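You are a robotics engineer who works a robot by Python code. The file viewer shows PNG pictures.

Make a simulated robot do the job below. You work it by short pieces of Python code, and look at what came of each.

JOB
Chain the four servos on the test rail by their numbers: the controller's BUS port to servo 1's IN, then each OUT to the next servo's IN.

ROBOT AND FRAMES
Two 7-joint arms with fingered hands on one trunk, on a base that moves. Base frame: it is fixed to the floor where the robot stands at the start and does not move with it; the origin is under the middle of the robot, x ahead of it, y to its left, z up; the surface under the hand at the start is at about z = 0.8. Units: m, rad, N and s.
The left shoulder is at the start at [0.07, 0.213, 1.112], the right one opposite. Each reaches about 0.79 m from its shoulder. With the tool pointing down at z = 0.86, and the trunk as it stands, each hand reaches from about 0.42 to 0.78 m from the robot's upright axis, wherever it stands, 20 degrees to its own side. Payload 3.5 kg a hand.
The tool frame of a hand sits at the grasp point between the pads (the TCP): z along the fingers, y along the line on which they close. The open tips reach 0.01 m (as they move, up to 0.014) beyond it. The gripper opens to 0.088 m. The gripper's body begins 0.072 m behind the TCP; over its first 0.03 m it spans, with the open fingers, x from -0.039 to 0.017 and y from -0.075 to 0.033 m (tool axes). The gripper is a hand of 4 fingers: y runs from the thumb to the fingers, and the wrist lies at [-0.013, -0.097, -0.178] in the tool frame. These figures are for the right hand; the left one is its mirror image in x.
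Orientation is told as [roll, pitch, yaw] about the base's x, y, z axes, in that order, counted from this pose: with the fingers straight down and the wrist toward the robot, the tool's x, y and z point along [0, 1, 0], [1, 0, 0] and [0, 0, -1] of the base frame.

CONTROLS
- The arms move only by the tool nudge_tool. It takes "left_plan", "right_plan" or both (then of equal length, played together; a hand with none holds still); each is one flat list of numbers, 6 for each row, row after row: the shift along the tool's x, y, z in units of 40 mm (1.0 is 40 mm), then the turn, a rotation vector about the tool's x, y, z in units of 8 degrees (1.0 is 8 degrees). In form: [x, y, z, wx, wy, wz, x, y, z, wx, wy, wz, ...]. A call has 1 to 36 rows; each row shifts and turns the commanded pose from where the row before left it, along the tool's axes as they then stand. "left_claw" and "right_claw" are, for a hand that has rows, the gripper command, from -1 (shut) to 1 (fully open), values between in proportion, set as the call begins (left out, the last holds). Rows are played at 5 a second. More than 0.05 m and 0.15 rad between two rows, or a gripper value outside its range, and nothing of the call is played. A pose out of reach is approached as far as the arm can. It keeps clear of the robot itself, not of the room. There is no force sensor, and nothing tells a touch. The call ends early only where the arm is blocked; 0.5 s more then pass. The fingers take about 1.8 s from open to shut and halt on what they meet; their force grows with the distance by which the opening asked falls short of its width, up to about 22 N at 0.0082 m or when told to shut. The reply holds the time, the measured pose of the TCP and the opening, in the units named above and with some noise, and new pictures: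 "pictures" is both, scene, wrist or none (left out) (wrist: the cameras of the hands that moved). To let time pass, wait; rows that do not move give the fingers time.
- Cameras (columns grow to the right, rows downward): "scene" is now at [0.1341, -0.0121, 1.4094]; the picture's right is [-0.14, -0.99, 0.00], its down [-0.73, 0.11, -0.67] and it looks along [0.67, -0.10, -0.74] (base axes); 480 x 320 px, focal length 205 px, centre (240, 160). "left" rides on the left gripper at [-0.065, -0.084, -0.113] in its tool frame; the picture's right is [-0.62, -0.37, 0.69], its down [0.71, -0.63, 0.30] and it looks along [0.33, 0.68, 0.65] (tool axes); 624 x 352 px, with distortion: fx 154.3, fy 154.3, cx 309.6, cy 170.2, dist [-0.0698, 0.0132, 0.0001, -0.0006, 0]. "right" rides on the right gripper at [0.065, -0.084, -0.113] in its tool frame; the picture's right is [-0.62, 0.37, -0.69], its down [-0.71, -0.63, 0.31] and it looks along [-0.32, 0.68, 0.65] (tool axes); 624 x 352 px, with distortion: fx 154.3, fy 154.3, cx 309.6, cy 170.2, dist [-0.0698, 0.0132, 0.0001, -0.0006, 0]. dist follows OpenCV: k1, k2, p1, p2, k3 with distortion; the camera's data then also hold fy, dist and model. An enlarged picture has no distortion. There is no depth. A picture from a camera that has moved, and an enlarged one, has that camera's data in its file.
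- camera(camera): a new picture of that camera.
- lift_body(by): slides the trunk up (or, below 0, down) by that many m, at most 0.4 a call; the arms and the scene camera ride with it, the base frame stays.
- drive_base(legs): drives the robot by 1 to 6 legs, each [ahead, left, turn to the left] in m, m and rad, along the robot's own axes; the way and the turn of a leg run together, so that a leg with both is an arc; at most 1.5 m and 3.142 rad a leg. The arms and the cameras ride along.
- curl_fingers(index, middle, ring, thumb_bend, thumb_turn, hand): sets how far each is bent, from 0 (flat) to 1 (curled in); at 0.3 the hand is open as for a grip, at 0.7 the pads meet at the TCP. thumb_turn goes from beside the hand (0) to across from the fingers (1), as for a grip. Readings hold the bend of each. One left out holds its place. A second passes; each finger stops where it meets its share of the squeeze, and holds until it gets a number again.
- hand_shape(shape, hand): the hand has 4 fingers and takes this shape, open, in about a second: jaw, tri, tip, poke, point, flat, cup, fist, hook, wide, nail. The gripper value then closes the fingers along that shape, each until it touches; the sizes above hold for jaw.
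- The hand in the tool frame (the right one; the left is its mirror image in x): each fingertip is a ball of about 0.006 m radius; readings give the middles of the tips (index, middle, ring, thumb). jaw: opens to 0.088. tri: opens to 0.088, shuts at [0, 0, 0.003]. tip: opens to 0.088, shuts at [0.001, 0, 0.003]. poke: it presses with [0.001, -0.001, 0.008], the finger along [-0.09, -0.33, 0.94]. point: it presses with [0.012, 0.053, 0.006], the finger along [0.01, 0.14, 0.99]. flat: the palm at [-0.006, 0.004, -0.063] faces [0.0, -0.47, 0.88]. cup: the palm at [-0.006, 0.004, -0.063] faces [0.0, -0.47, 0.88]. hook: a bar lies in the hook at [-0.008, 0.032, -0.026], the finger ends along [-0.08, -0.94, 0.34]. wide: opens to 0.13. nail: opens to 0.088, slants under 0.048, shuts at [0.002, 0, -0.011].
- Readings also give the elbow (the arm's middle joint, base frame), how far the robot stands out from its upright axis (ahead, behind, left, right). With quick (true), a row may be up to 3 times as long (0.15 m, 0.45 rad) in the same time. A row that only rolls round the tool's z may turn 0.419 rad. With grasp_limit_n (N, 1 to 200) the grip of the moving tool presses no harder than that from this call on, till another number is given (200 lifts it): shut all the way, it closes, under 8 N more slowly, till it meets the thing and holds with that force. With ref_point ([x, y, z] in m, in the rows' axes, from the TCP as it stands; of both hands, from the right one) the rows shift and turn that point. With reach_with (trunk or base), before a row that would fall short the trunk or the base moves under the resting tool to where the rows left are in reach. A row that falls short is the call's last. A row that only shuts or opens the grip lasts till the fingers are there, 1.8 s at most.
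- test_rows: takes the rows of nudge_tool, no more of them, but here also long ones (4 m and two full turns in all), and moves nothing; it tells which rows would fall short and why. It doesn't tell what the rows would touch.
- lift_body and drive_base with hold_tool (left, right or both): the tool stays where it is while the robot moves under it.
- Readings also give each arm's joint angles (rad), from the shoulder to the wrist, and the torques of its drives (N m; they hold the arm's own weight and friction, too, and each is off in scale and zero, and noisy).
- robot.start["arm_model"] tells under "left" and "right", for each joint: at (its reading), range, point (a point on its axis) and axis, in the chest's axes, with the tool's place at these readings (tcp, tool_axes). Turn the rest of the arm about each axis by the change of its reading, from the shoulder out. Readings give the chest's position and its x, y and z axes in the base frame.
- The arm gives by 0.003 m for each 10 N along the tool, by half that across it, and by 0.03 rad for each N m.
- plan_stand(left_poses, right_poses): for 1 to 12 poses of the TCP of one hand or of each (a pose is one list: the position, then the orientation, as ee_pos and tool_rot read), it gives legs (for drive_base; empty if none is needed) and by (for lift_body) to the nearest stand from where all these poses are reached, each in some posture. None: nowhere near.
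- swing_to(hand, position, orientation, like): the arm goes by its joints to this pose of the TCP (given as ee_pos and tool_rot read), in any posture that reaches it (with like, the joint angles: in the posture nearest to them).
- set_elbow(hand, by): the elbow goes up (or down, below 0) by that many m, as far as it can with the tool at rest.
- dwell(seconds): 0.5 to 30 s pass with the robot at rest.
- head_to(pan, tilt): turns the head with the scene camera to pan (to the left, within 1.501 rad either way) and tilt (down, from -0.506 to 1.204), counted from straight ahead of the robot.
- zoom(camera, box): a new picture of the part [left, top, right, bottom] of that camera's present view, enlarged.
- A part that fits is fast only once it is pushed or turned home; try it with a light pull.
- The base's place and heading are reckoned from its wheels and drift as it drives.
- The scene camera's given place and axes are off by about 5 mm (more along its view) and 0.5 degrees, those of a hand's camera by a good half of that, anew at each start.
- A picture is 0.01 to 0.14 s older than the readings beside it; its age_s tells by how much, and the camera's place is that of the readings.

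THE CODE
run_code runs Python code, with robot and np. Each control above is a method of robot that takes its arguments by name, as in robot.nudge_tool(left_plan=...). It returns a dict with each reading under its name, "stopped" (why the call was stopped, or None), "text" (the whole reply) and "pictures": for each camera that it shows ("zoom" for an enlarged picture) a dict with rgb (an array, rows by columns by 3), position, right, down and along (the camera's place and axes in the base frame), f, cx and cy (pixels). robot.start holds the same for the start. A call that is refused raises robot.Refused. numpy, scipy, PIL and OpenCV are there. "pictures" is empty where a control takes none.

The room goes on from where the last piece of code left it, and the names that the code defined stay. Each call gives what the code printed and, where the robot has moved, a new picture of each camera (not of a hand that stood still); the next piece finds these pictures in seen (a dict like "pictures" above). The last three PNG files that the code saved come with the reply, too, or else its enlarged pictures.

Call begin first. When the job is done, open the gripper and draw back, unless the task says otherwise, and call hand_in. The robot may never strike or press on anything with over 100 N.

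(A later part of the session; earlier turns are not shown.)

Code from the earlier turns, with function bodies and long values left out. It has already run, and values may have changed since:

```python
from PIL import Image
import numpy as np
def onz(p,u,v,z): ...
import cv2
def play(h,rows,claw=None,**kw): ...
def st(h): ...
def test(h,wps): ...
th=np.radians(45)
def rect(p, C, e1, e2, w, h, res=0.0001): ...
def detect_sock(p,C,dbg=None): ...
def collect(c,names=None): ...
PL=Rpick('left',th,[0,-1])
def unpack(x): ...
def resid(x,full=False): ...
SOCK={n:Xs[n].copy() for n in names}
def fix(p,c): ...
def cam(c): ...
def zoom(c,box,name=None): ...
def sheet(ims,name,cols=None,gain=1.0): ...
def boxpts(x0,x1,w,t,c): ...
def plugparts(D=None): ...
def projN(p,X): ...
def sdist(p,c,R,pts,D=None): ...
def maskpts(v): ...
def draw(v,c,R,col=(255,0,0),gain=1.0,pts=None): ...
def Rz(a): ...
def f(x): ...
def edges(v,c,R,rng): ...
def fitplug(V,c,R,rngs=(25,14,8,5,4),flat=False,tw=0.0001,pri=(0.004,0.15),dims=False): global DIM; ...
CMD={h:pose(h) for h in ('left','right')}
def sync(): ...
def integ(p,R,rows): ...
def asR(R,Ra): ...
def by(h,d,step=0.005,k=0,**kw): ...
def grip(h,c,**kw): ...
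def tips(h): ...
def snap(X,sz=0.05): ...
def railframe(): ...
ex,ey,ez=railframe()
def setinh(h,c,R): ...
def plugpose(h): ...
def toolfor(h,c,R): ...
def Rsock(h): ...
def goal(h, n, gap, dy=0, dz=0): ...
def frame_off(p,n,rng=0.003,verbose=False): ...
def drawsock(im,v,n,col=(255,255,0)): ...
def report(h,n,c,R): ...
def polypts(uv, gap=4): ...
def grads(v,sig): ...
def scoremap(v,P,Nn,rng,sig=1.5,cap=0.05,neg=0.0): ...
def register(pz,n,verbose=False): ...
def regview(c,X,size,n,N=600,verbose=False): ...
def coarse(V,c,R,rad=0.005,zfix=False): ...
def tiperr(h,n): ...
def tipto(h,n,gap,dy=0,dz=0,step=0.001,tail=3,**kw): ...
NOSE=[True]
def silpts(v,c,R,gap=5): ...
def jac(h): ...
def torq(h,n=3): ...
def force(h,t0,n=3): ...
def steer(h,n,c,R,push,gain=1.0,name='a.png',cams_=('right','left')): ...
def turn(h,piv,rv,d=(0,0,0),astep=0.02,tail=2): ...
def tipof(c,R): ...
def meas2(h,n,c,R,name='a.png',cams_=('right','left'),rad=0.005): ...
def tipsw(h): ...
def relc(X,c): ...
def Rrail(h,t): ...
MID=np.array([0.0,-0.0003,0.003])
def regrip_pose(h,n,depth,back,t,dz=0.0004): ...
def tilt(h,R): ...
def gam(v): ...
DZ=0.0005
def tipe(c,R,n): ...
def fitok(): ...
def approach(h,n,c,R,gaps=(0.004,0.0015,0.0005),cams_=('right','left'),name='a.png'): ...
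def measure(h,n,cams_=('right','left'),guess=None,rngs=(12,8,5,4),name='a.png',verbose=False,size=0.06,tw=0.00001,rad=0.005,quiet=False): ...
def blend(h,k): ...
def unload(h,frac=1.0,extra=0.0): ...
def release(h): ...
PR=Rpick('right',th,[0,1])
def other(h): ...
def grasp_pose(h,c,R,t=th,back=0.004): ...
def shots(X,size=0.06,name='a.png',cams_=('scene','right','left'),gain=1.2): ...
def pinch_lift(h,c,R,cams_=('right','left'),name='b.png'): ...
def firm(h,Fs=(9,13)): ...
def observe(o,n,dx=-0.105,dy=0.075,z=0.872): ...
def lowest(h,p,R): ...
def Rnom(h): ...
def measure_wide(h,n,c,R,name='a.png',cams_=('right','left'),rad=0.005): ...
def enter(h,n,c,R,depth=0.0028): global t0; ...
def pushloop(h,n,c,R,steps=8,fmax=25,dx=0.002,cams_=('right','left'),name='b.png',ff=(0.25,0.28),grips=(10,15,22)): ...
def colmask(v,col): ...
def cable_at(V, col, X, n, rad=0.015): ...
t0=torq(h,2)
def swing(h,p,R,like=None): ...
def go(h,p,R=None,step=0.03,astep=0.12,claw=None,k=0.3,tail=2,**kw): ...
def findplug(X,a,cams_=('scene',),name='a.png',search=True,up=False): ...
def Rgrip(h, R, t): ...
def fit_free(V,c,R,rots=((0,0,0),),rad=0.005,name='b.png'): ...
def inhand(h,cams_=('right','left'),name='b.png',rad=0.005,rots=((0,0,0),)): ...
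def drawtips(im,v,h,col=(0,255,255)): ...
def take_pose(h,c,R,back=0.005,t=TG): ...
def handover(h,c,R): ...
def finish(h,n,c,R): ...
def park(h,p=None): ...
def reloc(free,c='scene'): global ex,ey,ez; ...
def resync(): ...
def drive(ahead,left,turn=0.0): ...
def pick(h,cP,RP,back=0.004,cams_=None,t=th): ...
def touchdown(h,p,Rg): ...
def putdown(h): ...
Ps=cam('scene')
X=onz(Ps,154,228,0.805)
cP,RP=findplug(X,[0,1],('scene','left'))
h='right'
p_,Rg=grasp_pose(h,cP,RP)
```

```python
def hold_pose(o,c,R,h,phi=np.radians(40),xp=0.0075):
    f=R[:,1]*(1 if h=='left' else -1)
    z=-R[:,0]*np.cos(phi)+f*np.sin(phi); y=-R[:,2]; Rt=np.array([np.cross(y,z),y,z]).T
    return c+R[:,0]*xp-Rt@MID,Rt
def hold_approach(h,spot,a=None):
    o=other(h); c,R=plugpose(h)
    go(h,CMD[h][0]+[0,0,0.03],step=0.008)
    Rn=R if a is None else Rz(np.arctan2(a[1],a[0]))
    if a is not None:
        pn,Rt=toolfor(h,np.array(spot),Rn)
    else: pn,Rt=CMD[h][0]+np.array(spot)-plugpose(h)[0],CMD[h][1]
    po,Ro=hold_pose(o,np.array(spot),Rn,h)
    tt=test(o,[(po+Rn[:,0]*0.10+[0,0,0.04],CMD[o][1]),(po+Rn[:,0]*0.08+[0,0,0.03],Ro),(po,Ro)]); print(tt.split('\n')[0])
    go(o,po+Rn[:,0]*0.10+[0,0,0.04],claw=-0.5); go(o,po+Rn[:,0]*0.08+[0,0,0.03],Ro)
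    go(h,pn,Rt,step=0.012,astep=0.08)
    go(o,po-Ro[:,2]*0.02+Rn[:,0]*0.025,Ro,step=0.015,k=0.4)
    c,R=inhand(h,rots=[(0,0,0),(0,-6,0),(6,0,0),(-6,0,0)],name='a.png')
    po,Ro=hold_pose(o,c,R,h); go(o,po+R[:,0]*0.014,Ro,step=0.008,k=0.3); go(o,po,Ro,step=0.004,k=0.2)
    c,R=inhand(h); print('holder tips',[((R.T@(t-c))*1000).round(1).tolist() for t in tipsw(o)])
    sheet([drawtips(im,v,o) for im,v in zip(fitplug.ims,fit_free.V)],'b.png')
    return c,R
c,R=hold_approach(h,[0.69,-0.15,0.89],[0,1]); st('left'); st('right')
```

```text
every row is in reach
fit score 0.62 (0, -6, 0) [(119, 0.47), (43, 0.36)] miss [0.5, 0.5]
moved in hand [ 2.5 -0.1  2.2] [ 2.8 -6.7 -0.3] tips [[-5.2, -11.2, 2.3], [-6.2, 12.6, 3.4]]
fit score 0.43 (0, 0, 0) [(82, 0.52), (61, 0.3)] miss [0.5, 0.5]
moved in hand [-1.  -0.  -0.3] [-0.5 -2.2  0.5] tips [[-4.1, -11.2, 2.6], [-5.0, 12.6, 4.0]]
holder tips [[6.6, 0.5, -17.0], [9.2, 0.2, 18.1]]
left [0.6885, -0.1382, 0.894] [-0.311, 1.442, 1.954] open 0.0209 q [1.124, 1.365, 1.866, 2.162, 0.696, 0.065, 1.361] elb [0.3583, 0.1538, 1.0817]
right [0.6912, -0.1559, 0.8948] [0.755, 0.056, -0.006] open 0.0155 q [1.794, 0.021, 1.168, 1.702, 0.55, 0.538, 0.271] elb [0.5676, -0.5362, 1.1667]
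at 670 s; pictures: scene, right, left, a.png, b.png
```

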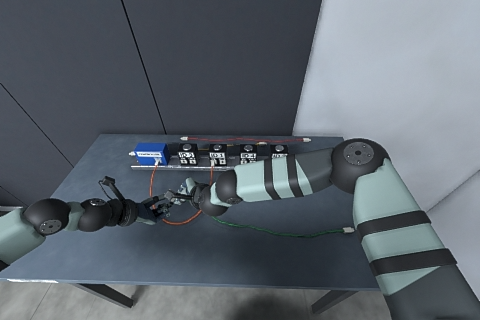

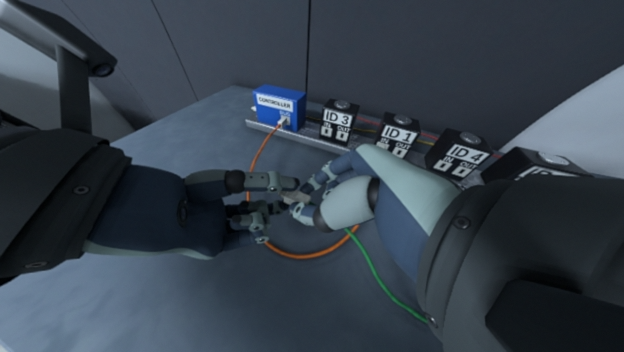

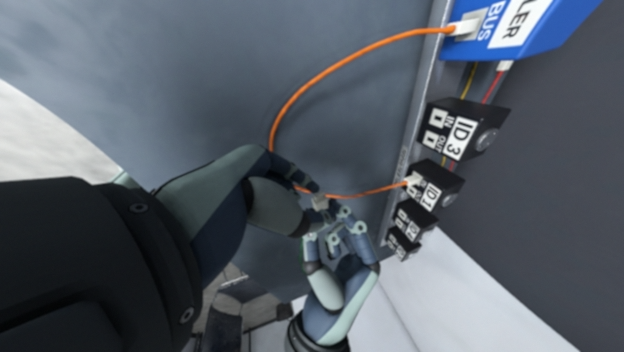

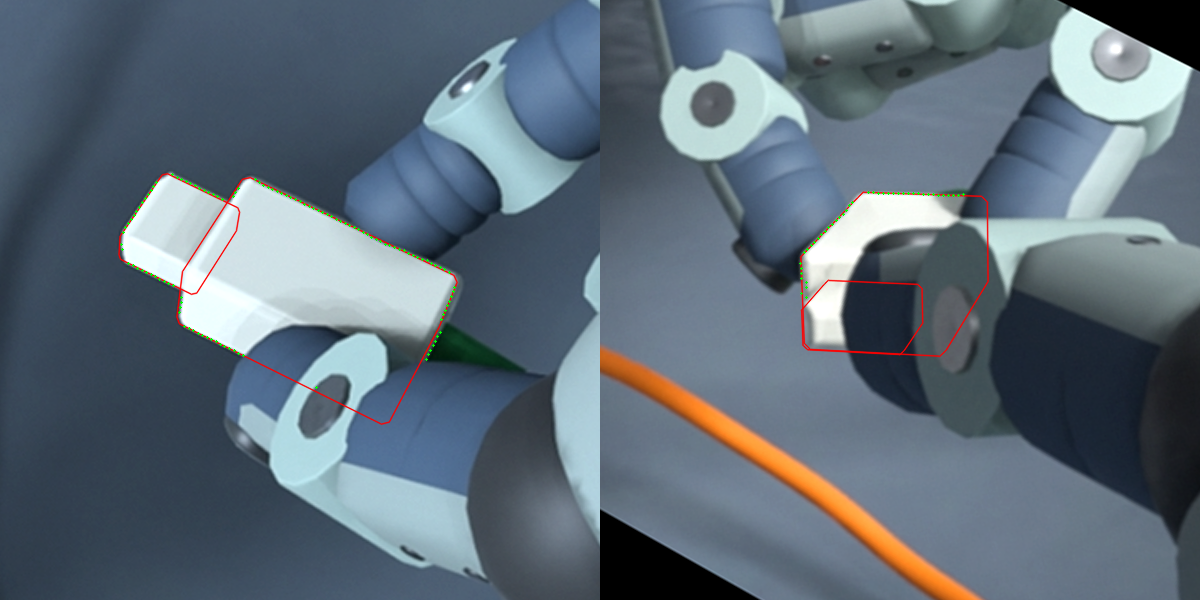

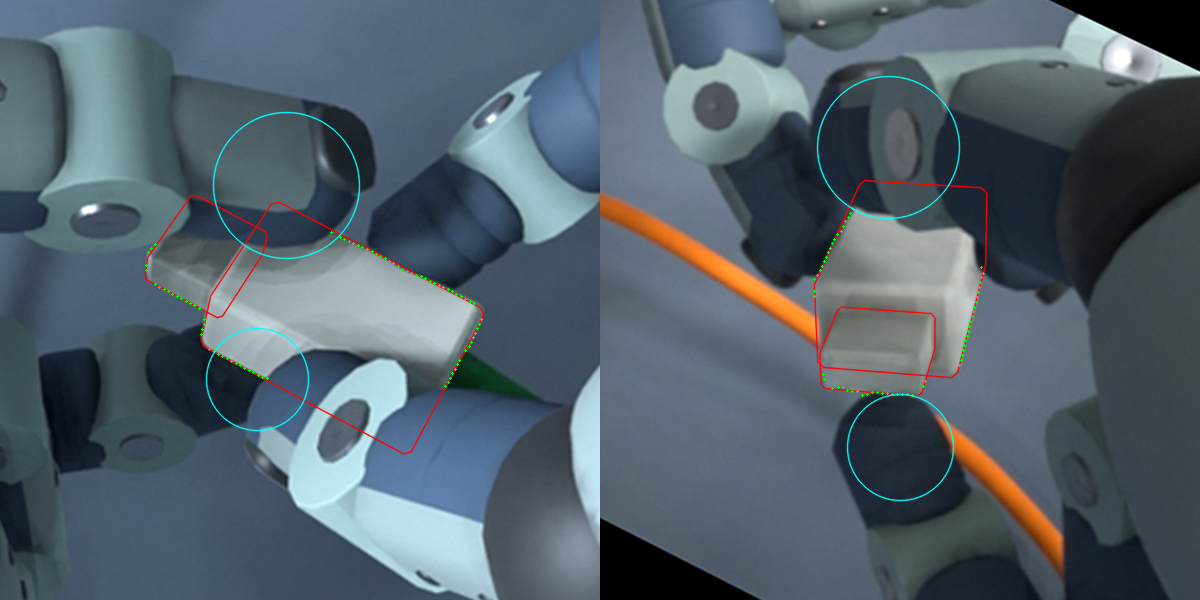

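```python
def recentre(h,c,R):
    o=other(h); mid=np.mean(tipsw(o),0); d=c+R[:,0]*0.0065-mid; by(o,d,step=0.003)
    grip(o,-0.72,grasp_limit_n=6); grip(o,-1,grasp_limit_n=6); play(o,[0.]*18); print('holder',tips(o))
    setinh(o,c,R); grip(h,-0.45); play(h,[0.]*12)
    c,R=inhand(o,cams_=(h,o),rots=[(0,0,0),(0,-5,0),(0,5,0),(0,0,6),(0,0,-6)],name='a.png')
    p_,Rt=take_pose(h,c,R); go(h,p_,Rt,step=0.003,astep=0.04,k=0.3)
    c,R=inhand(o,cams_=(h,o)); print('taker tips',[((R.T@(t-c))*1000).round(1).tolist() for t in tipsw(h)])
    sheet([drawtips(im,v,h) for im,v in zip(fitplug.ims,fit_free.V)],'b.png')
    return c,R
c,R=recentre(h,c,R)
```

```text
holder (array([-0.0009,  0.0089,  0.0031]), array([-0.0002, -0.0087,  0.0019]))
fit score 0.42 (0, 0, 0) [(102, 0.65), (35, 0.3)] miss [0.3, 0.3]
moved in hand [-0.1  0.7 -0.1] [-1.5 -0.4  0.2] tips [[7.2, -1.5, -9.7], [8.5, -0.9, 7.9]]
fit score 0.35 (0, 0, 0) [(72, 0.45), (46, 0.45)] miss [0.1, 0.1]
moved in hand [ 1.1 -0.2 -0.2] [ 0.5 -0.2  0.2] tips [[6.1, -1.5, -9.5], [7.4, -0.7, 8.1]]
taker tips [[-6.7, -18.5, 0.6], [-6.7, 18.6, 0.6]]
at 678 s; pictures: scene, right, left, a.png, b.png
```

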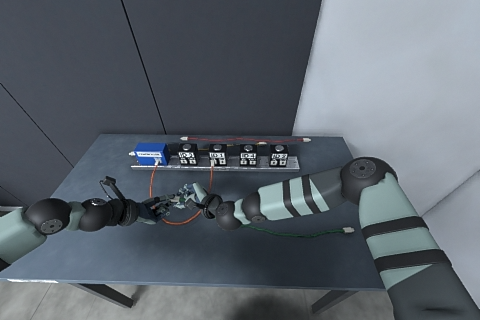

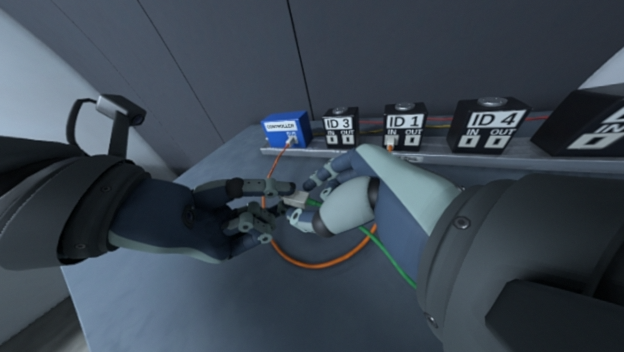

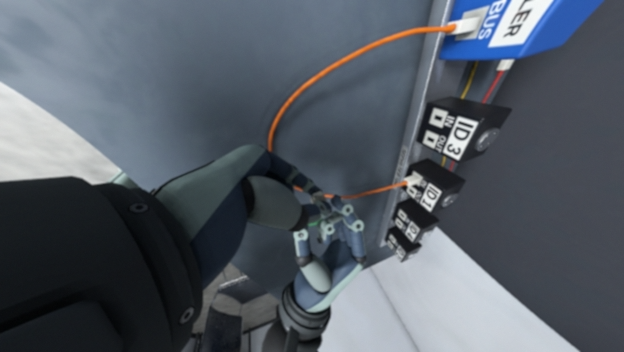

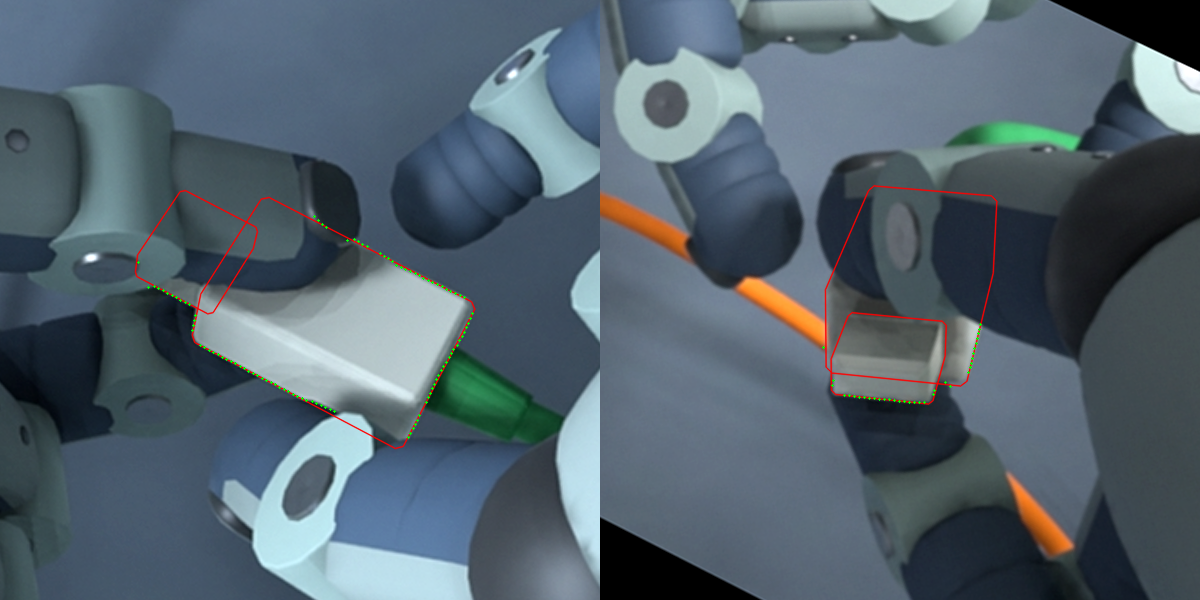

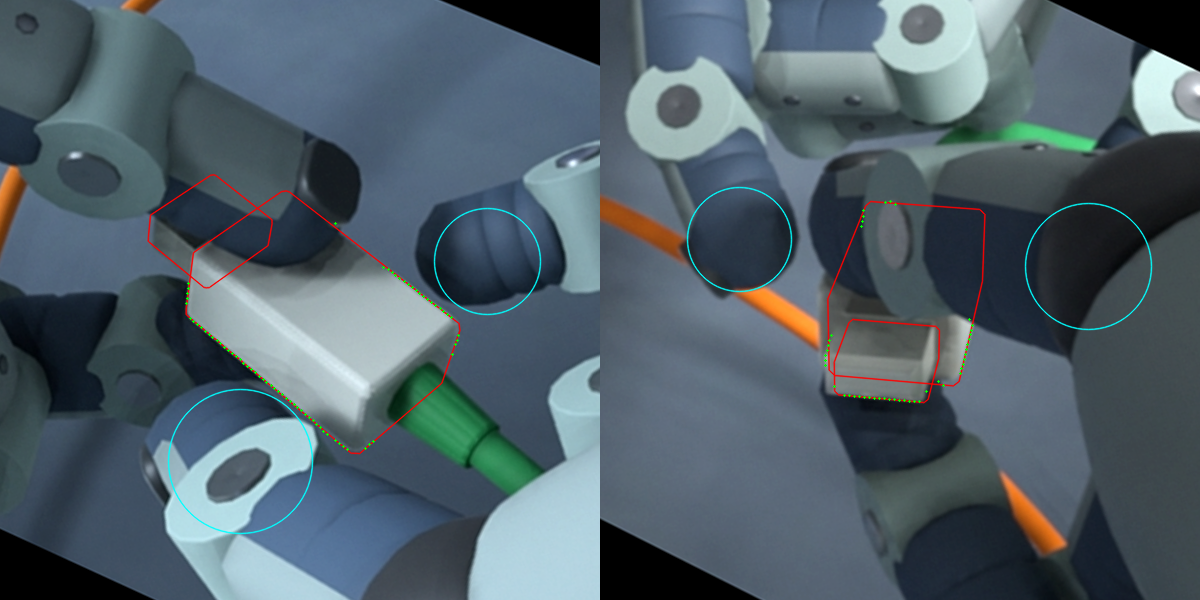

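```python
def bring(h,n,obs=None):
    o=other(h); sg=1 if h=='right' else -1
    p_,R_=goal(h,n,0.02,dz=DZ); po,Ro=obs or observe(o,n)
    w=p_-ex*0.07+ez*0.055
    tt=test(h,[(w,R_),(p_,R_)]); print(lowest(h,p_,R_),tt.split('\n')[0])
    away=np.array([0.74,max(CMD[o][0][1]*sg,po[1]*sg+0.06)*sg,0.96])
    go(o,away,claw=-0.9); go(o,away,Ro)
    go(h,w,R_,step=0.012,astep=0.08); go(h,p_-ex*0.02+ez*0.01,R_,step=0.012); go(h,p_,R_,step=0.01); st(h)
    go(o,po+[0,0,0.05],Ro); go(o,po,Ro,step=0.015); st(o)
    c,R=measure_wide(h,n,*plugpose(h))
    if fitok() and tilt(h,R)<12:
        setinh(h,c,R); go(h,*goal(h,n,0.008,dz=DZ),step=0.004,astep=0.04,k=0,tail=3)
        c,R=measure_wide(h,n,*plugpose(h),name='c.png')
    return c,R
c,R=handover(h,c,R); sheet([drawtips(im,v,h) for im,v in zip(fitplug.ims,fit_free.V)],'b.png')
```

```text
taken (array([-0.0001,  0.0099,  0.0038]), array([ 0.0004, -0.0111,  0.0028]))
fit score 0.63 (0, 0, 0) [(104, 0.46), (57, 0.38)] miss [0.5, 0.5]
moved in hand [ 0.4  0.3 -0.6] [-0.5 -0.  -0.5] tips [[-6.2, -10.8, 0.5], [-6.7, 10.2, 1.5]]
at 687 s; pictures: scene, right, left, b.png
```

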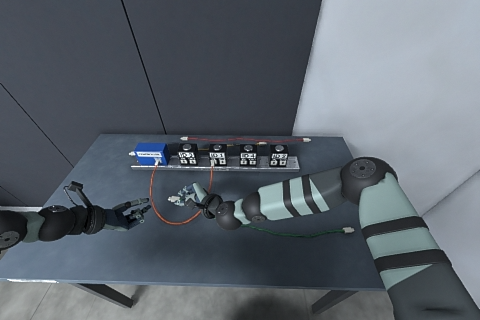

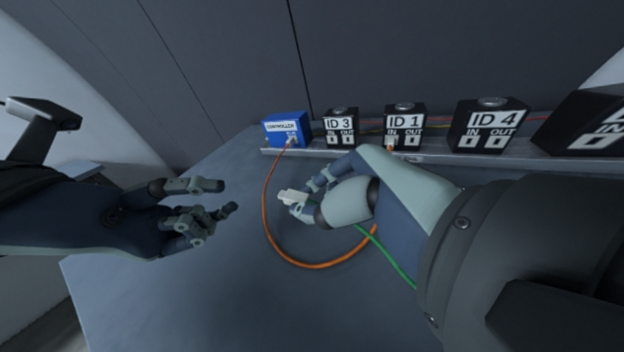

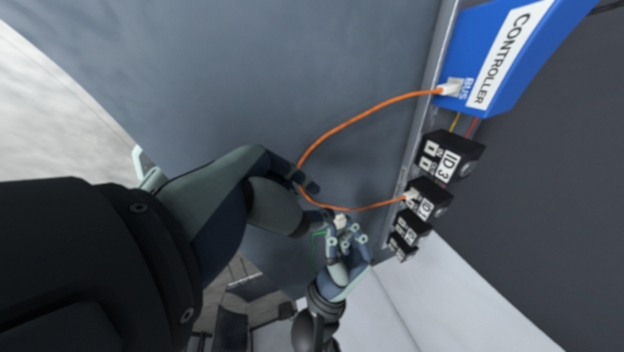

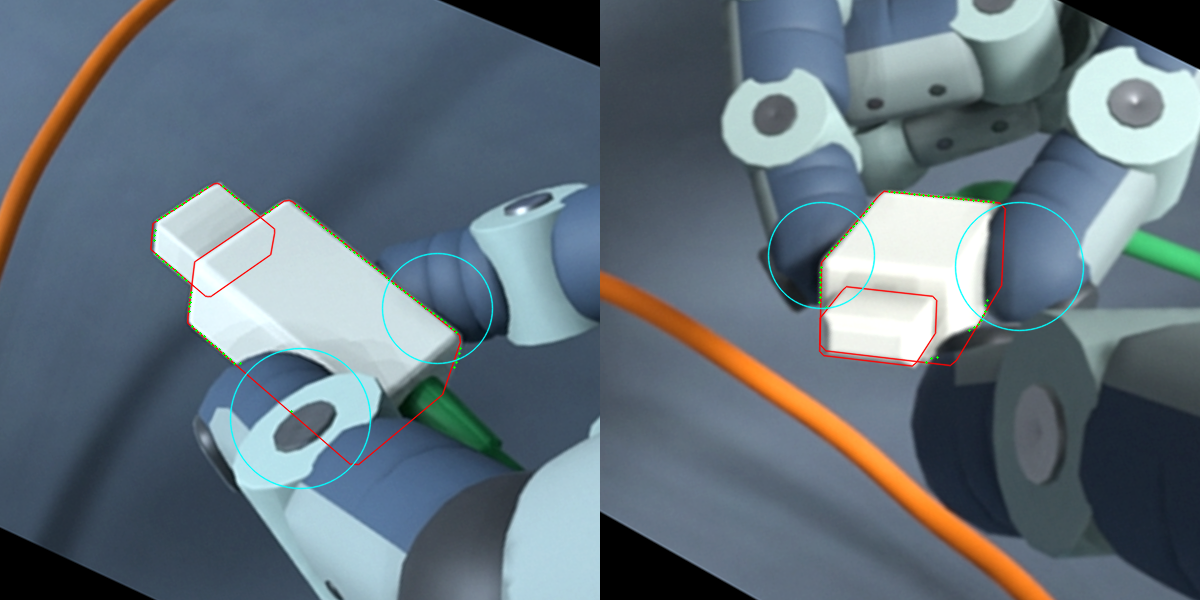

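```python
import inspect
import types
names=[k for k,v in globals().items() if isinstance(v,types.FunctionType) and v.__module__==bring.__module__]
Ps=cam('scene'); Image.fromarray(cv2.resize(Ps['rgb'],None,fx=2.5,fy=2.5,interpolation=cv2.INTER_CUBIC)).save('a.png')
print(SOCK); st('left'); st('right')
n='1O'
print(goal(h,n,0.02,dz=DZ)[0], observe('left',n)[0])
```

```text
{'B': array([ 0.89235934, -0.02748133,  0.84610583]), '3I': array([ 0.89016407, -0.12517429,  0.84621344]), '3O': array([ 0.88954845, -0.15910081,  0.84613902]), '1I': array([ 0.88797141, -0.23990192,  0.84605309]), '1O': array([ 0.88736438, -0.27393936,  0.84604818]), '4I': array([ 0.88566693, -0.354699  ,  0.84592534]), '4O': array([ 0.88501827, -0.3888834 ,  0.84572261]), '2I': array([ 0.88338687, -0.46996358,  0.84570682]), '2O': array([ 0.88280566, -0.50413168,  0.84564938])}
left [0.6637, -0.0744, 0.9039] [-0.31, 1.441, 1.956] open 0.0198 q [1.136, 1.58, 1.838, 2.152, 0.653, -0.129, 1.258] elb [0.3054, 0.1692, 1.1075]
right [0.6917, -0.1571, 0.8931] [1.071, 0.008, -0.001] open 0.0055 q [1.649, 0.141, 1.009, 1.768, -0.063, 0.681, -0.009] elb [0.5711, -0.5728, 1.1222]
[ 0.83831677 -0.27591115  0.84565169] [ 0.78388841 -0.19685029  0.872     ]
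at 687 s; pictures: a.png
```

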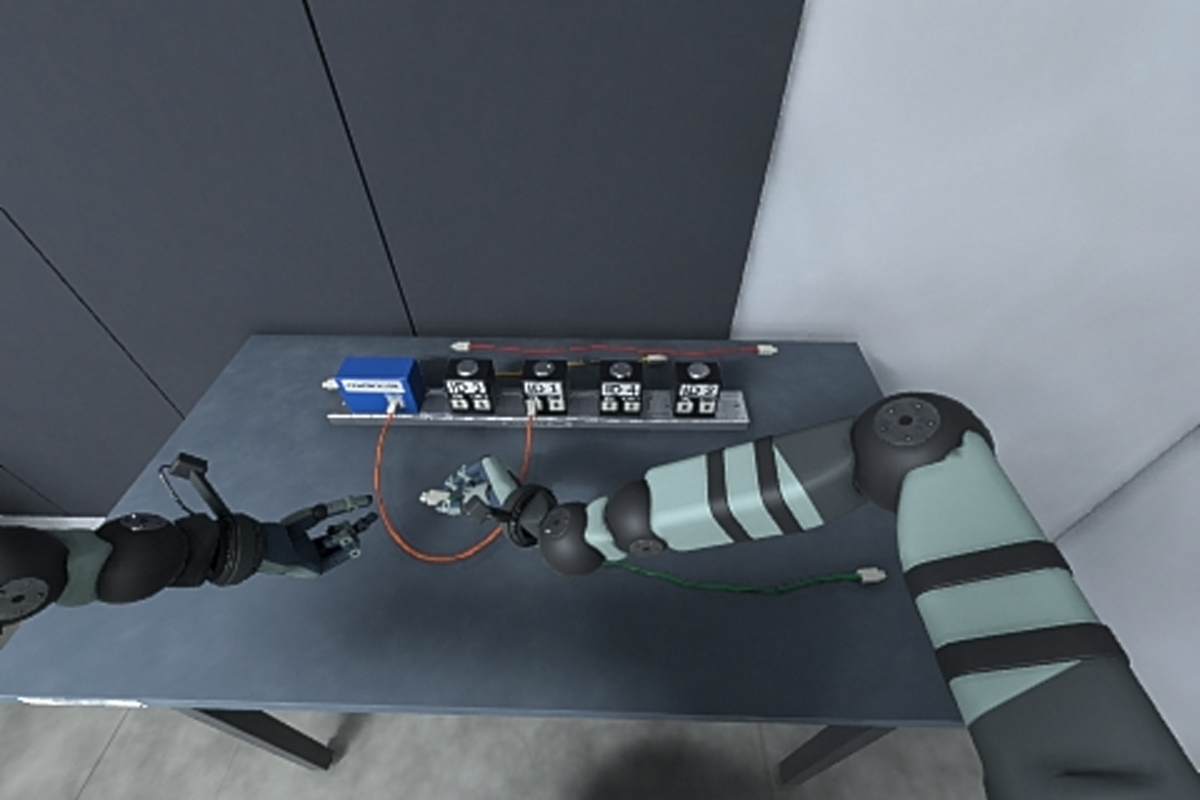

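```python
n='1O'; c,R=bring(h,n)
```

```text
(np.float64(0.8092), array([ 0.787, -0.396,  0.93 ])) every row is in reach
right [0.8377, -0.2749, 0.8464] [2.003, 1.565, -0.498] open 0.0055 q [1.133, 0.312, 1.744, 1.431, 0.482, 0.585, 1.454] elb [0.5388, -0.6156, 0.9938]
left [0.7844, -0.1951, 0.8716] [-2.155, 1.569, 0.183] open 0.0056 q [1.056, 1.011, 1.885, 1.824, 0.569, 0.141, 1.309] elb [0.4359, 0.1069, 1.0324]
tip gap 22.41 dy -0.61 dz 1.67 mm | roll -0.0 pitch -1.1 yaw -0.7 deg
tip gap 7.74 dy 0.78 dz -0.20 mm | roll -0.2 pitch 0.1 yaw 0.0 deg
at 703 s; pictures: scene, right, left, a.png, c.png
```

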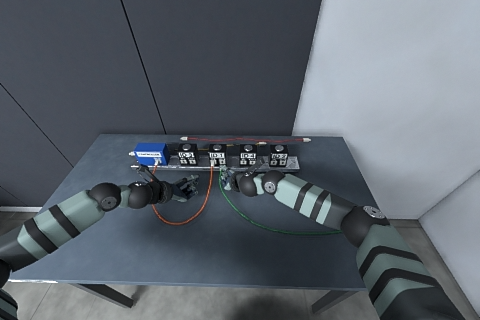

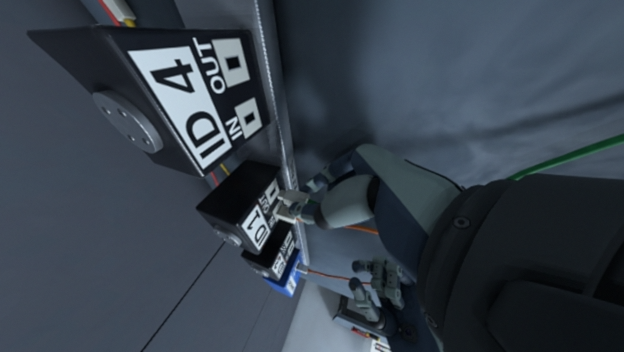

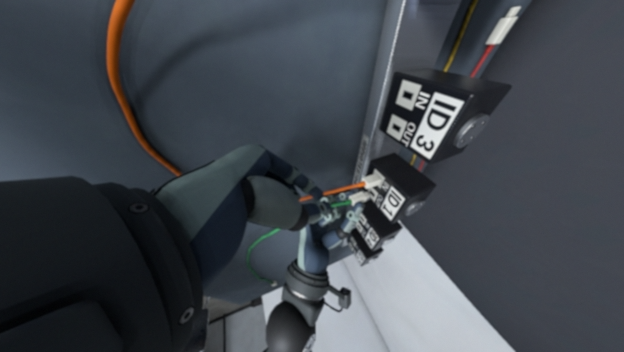

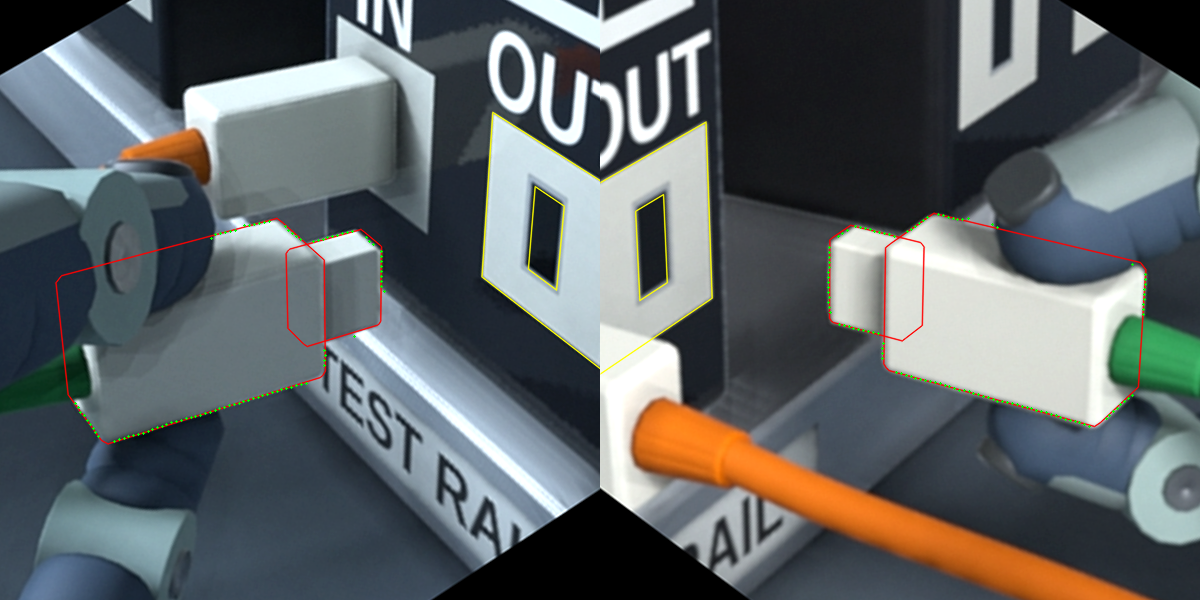

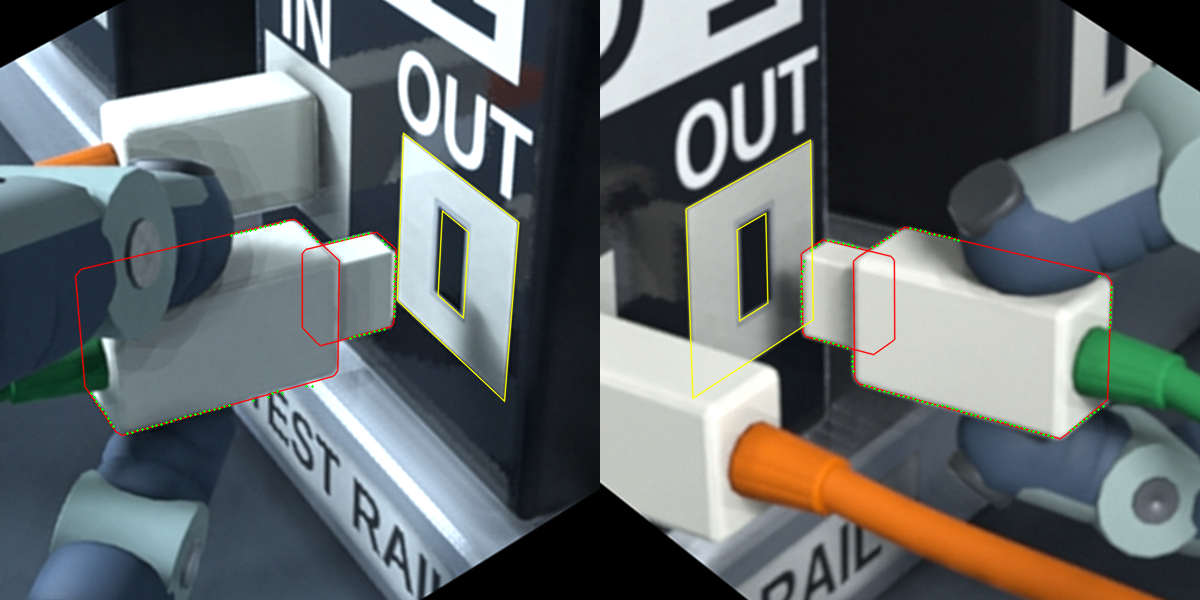

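```python
c,R,ok=approach(h,n,c,R,gaps=(0.003,0.0008),name='b.png')
e=tipe(c,R,n); print(ok,e*1000)
if ok and abs(e[1])<0.0006 and abs(e[2]-DZ)<0.0006:
    c,R=enter(h,n,c,R); print(fitok(),tipe(c,R,n)*1000)
```

```text
tip gap 3.83 dy -1.42 dz 0.89 mm | roll -1.0 pitch -0.1 yaw -0.2 deg
  q [(90, 0.5), (114, 0.48)] coarse 0.59 reg [0.87, 0.68] off 0.18
tip gap 2.20 dy 0.22 dz 0.79 mm | roll -0.7 pitch -0.3 yaw -0.3 deg
  q [(89, 0.48), (114, 0.47)] coarse 0.60 reg [0.86, 0.67] off 0.01
tip gap 1.04 dy -0.05 dz 0.93 mm | roll -0.3 pitch -0.1 yaw -0.6 deg
  q [(87, 0.51), (113, 0.5)] coarse 0.60 reg [0.88, 0.65] off 0.01
tip gap 0.94 dy -0.09 dz -0.04 mm | roll -0.5 pitch -0.2 yaw -0.3 deg
  q [(90, 0.46), (113, 0.48)] coarse 0.61 reg [0.88, 0.66] off 0.0
tip gap 0.88 dy -0.06 dz 1.02 mm | roll -0.6 pitch -0.3 yaw -0.2 deg
  q [(88, 0.5), (114, 0.49)] coarse 0.61 reg [0.89, 0.65] off 0.0
True [-0.87794474 -0.06479108  1.02446123]
F [ 4.2  1.5 -1. ] tip gap -1.05 dy 0.06 dz 0.66 mm | roll -1.6 pitch -2.4 yaw -2.9 deg
True [1.05344106 0.06307682 0.66449015]
at 718 s; pictures: scene, right, left, b.png, a.png
```

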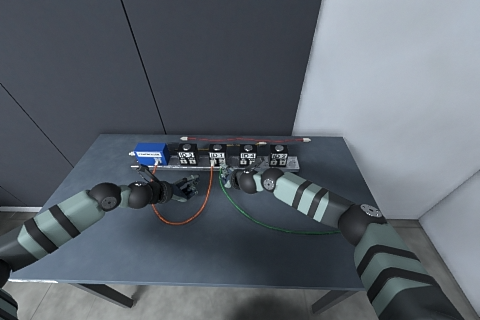

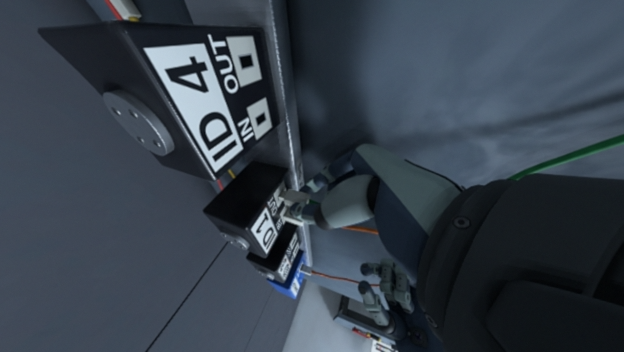

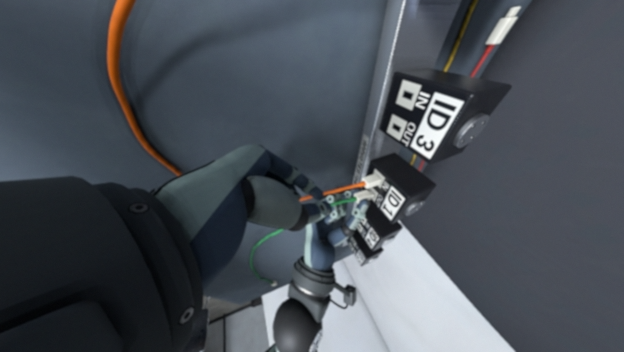

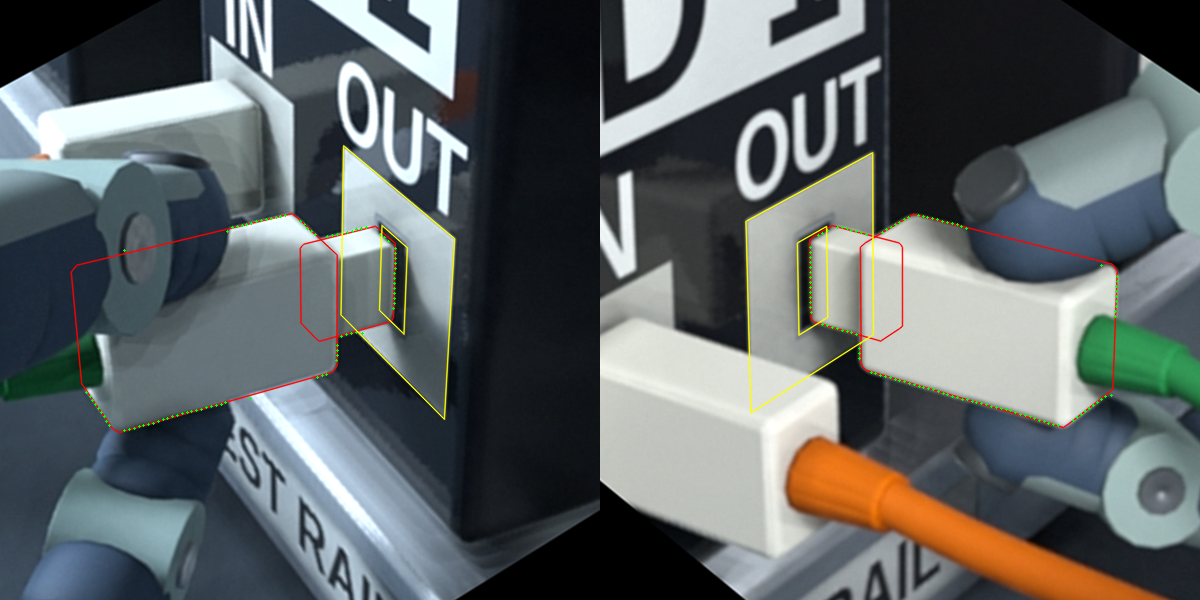

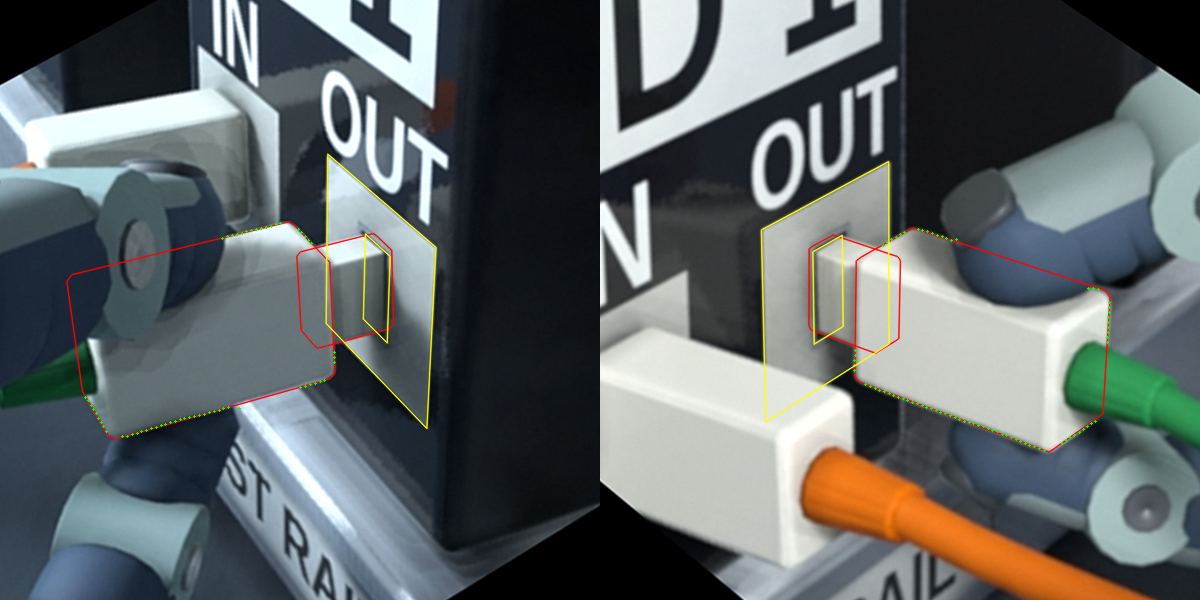

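```python
c,R=pushloop(h,n,c,R,steps=3,dx=0.0015,grips=(8,11,14))
if fitok() and tilt(h,R)<7:
    c,R=pushloop(h,n,c,R,steps=6,dx=0.002,grips=(18,22))
```

```text
F [5.4 1.3 0.3] [-0.0003 -0.0124  0.0027] tip gap -1.37 dy -0.11 dz 0.82 mm | roll -0.8 pitch -0.4 yaw -2.1 deg
F [6.3 1.3 0.2] [-0.002  -0.0105  0.0022] tip gap -1.48 dy -0.07 dz 0.73 mm | roll -1.3 pitch -1.4 yaw -1.1 deg
F [10.2  2.   0.6] [-0.0017 -0.0102  0.0017] tip gap -1.80 dy -0.15 dz 0.74 mm | roll -3.8 pitch -3.2 yaw -0.4 deg
F [11.5  1.8  1.8] [-0.0032 -0.0085  0.0018] tip gap -1.85 dy -0.06 dz 0.65 mm | roll -3.9 pitch -3.7 yaw 0.5 deg
F [13.5  1.6  3.2] [-0.0032 -0.0085  0.0018] tip gap -1.84 dy -0.11 dz 0.76 mm | roll -3.4 pitch -4.2 yaw 1.2 deg
F [14.8  2.4  3.2] [-0.0044 -0.0077  0.0023] tip gap -1.86 dy -0.10 dz 0.72 mm | roll -3.9 pitch -4.2 yaw 1.2 deg
F [15.8  2.8  4.1] [-0.0044 -0.0077  0.0023] tip gap -1.79 dy -0.15 dz 0.67 mm | roll -4.4 pitch -3.7 yaw 0.6 deg
F [15.2  2.1  5.7] [-0.0043 -0.0083  0.0009] tip gap -1.93 dy -0.22 dz 0.68 mm | roll -3.2 pitch -3.6 yaw 0.4 deg
F [14.5  2.2  5.8] [-0.004  -0.0075  0.0025] tip gap -3.27 dy -0.27 dz 0.61 mm | roll -2.2 pitch -0.0 yaw 1.5 deg
at 727 s; pictures: scene, right, left, b.png
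```

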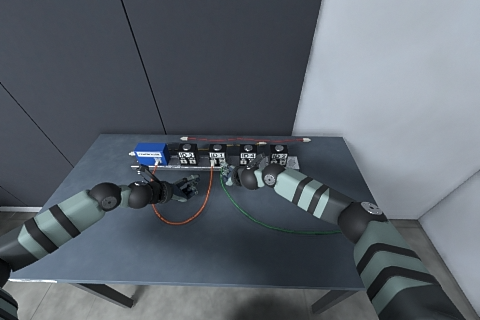

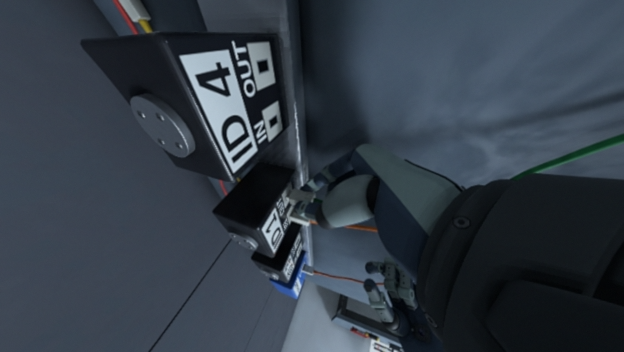

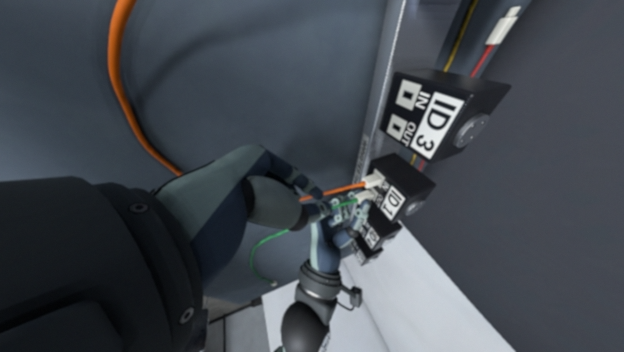

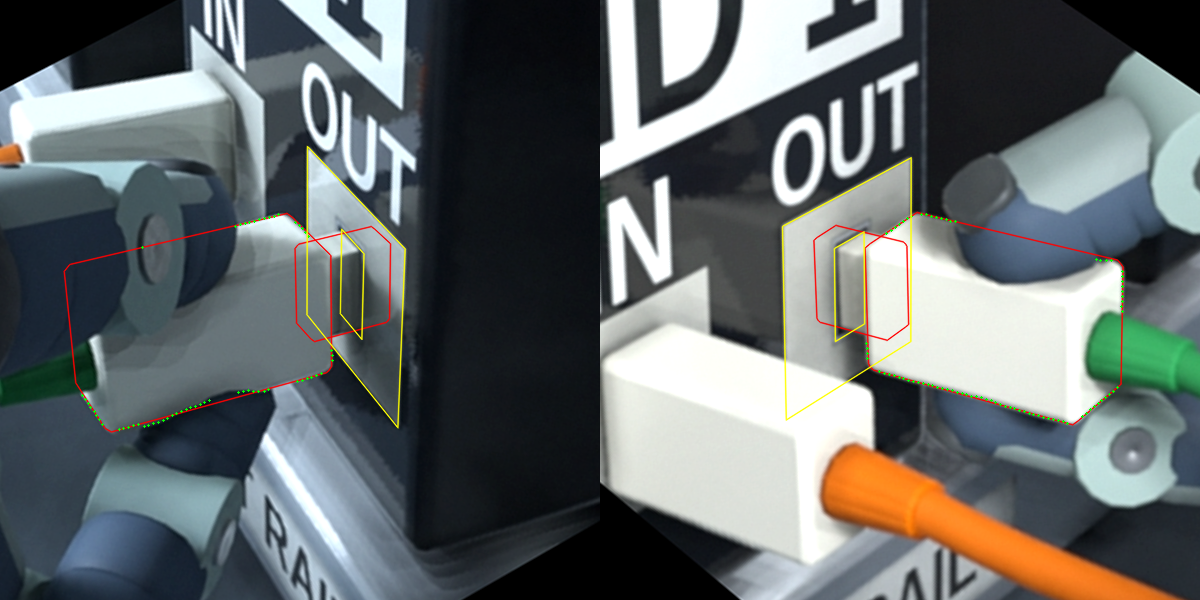

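```python
c,R=pushloop(h,n,c,R,steps=4,dx=0.002,grips=())
```

```text
F [17.5  2.9  5.4] [-0.0035 -0.0076  0.0024] tip gap -3.78 dy -0.14 dz 0.55 mm | roll -1.2 pitch 0.5 yaw 1.6 deg
F [16.1  2.   5.8] [-0.0048 -0.0073  0.0011] tip gap -5.68 dy -0.10 dz 0.58 mm | roll -2.6 pitch 0.4 yaw 1.5 deg
F [17.5  2.9  5.8] [-0.0048 -0.0073  0.0011] tip gap -7.84 dy -0.42 dz 0.79 mm | roll -5.5 pitch 0.5 yaw -0.9 deg
  q [(62, 0.57), (79, 0.53)] coarse 0.48 reg [0.63, 0.48] off 0.0
at 730 s; pictures: scene, right, left, b.png
```

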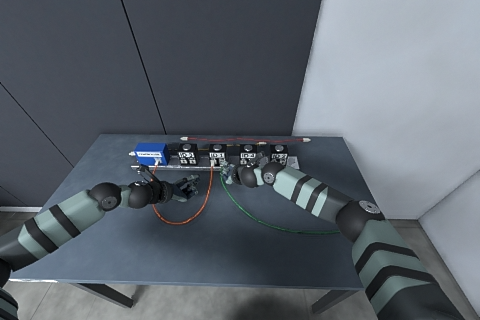

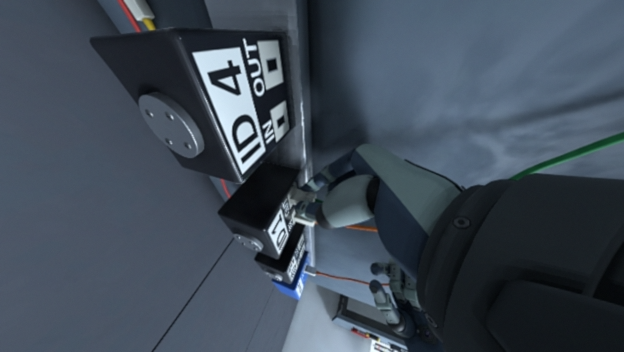

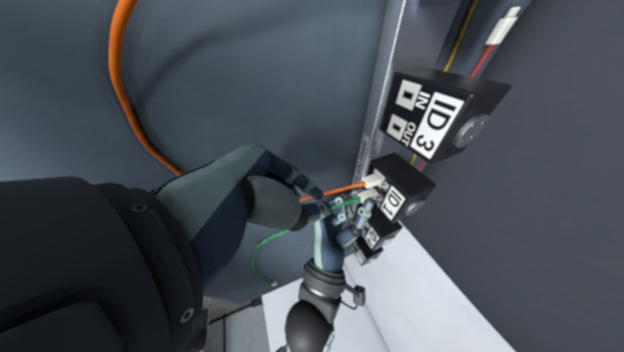

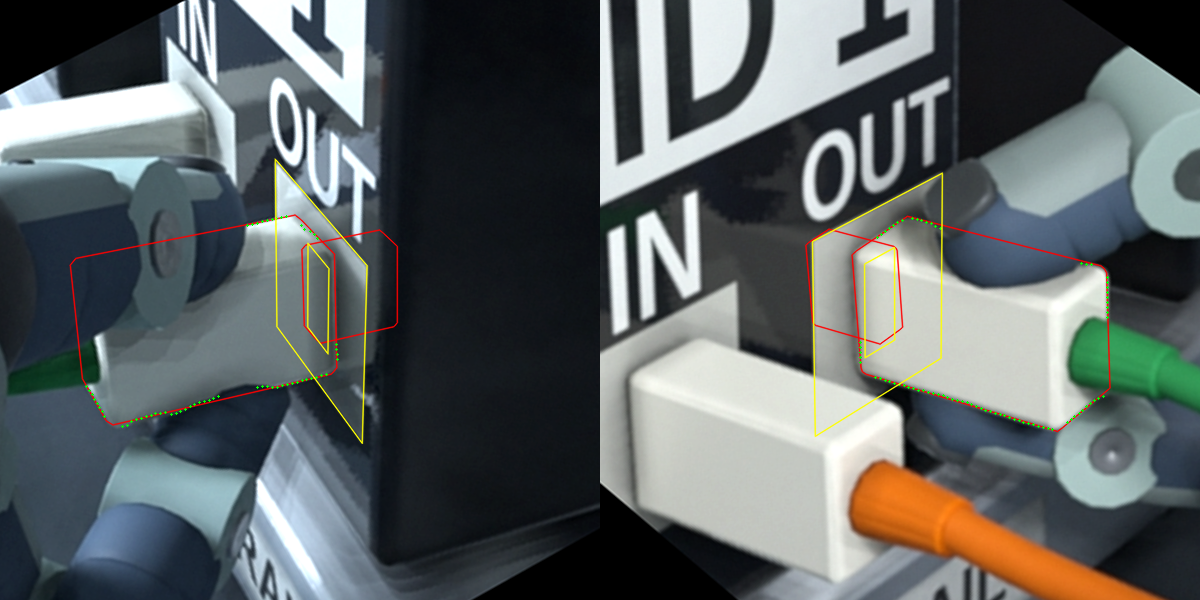

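```python
def fitok(): return all(q[0]>=30 and q[1] is not None and q[1]<1.6 for q in fitplug.q) and np.abs(fitplug.off).max()<0.0006 and all(v['sc']>0.38 for v in measure.V)
def finish(h,n,c,R,away=True):
    sg=1 if h=='right' else -1; NOSE[0]=False
    def m(tag):
        nonlocal c,R
        print(tag,'F',force(h,t0,2),end=' '); c,R=measure(h,n,guess=(c,R),rngs=(12,8,5,4),rad=0.002,name='b.png',quiet=True)
    by(h,ex*0.002-sg*ey*0.0003+ez*0.0002,step=0.002); m('press')
    unload(h); unload(h); m('unloaded')
    p_un=CMD[h][0].copy()
    for i in range(3):
        by(h,-ex*0.0015,step=0.002)
        if force(h,t0,2)[0]<-3: break
    m('pull')
    if tipe(c,R,n)[0]<0.0072 or not fitok(): print('NOT HOME?'); return c,R,False
    go(h,p_un+ex*0.006-sg*ey*0.001+ez*0.001,step=0.002,k=0); m('press again')
    unload(h); release(h)
    c,R=measure(h,n,guess=(c,R),rngs=(12,8,5,4),rad=0.002,name='a.png',quiet=True)
    if away: by(h,-sg*ey*0.012-ex*0.02+ez*0.075,step=0.012,k=0.5)
    return c,R,True
c,R,ok=finish(h,n,c,R); print(ok)
```

```text
press F [20.6  4.   3.9] tip gap -7.73 dy -0.37 dz 0.85 mm | roll -5.6 pitch 0.3 yaw -1.4 deg
unloaded F [-3.4 -2.1  3.3] tip gap -7.65 dy -0.30 dz 0.81 mm | roll -4.2 pitch 0.5 yaw -0.6 deg
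pull F [-4.6 -2.   3.9] tip gap -7.63 dy -0.21 dz 0.72 mm | roll -4.3 pitch 0.7 yaw -0.4 deg
press again F [9.4 2.3 2.8] tip gap -7.67 dy -0.11 dz 0.88 mm | roll -2.6 pitch -0.2 yaw -0.6 deg
tip gap -7.76 dy -0.05 dz 0.84 mm | roll -3.2 pitch -0.1 yaw 0.2 deg
True
at 745 s; pictures: scene, right, left, b.png, a.png
```

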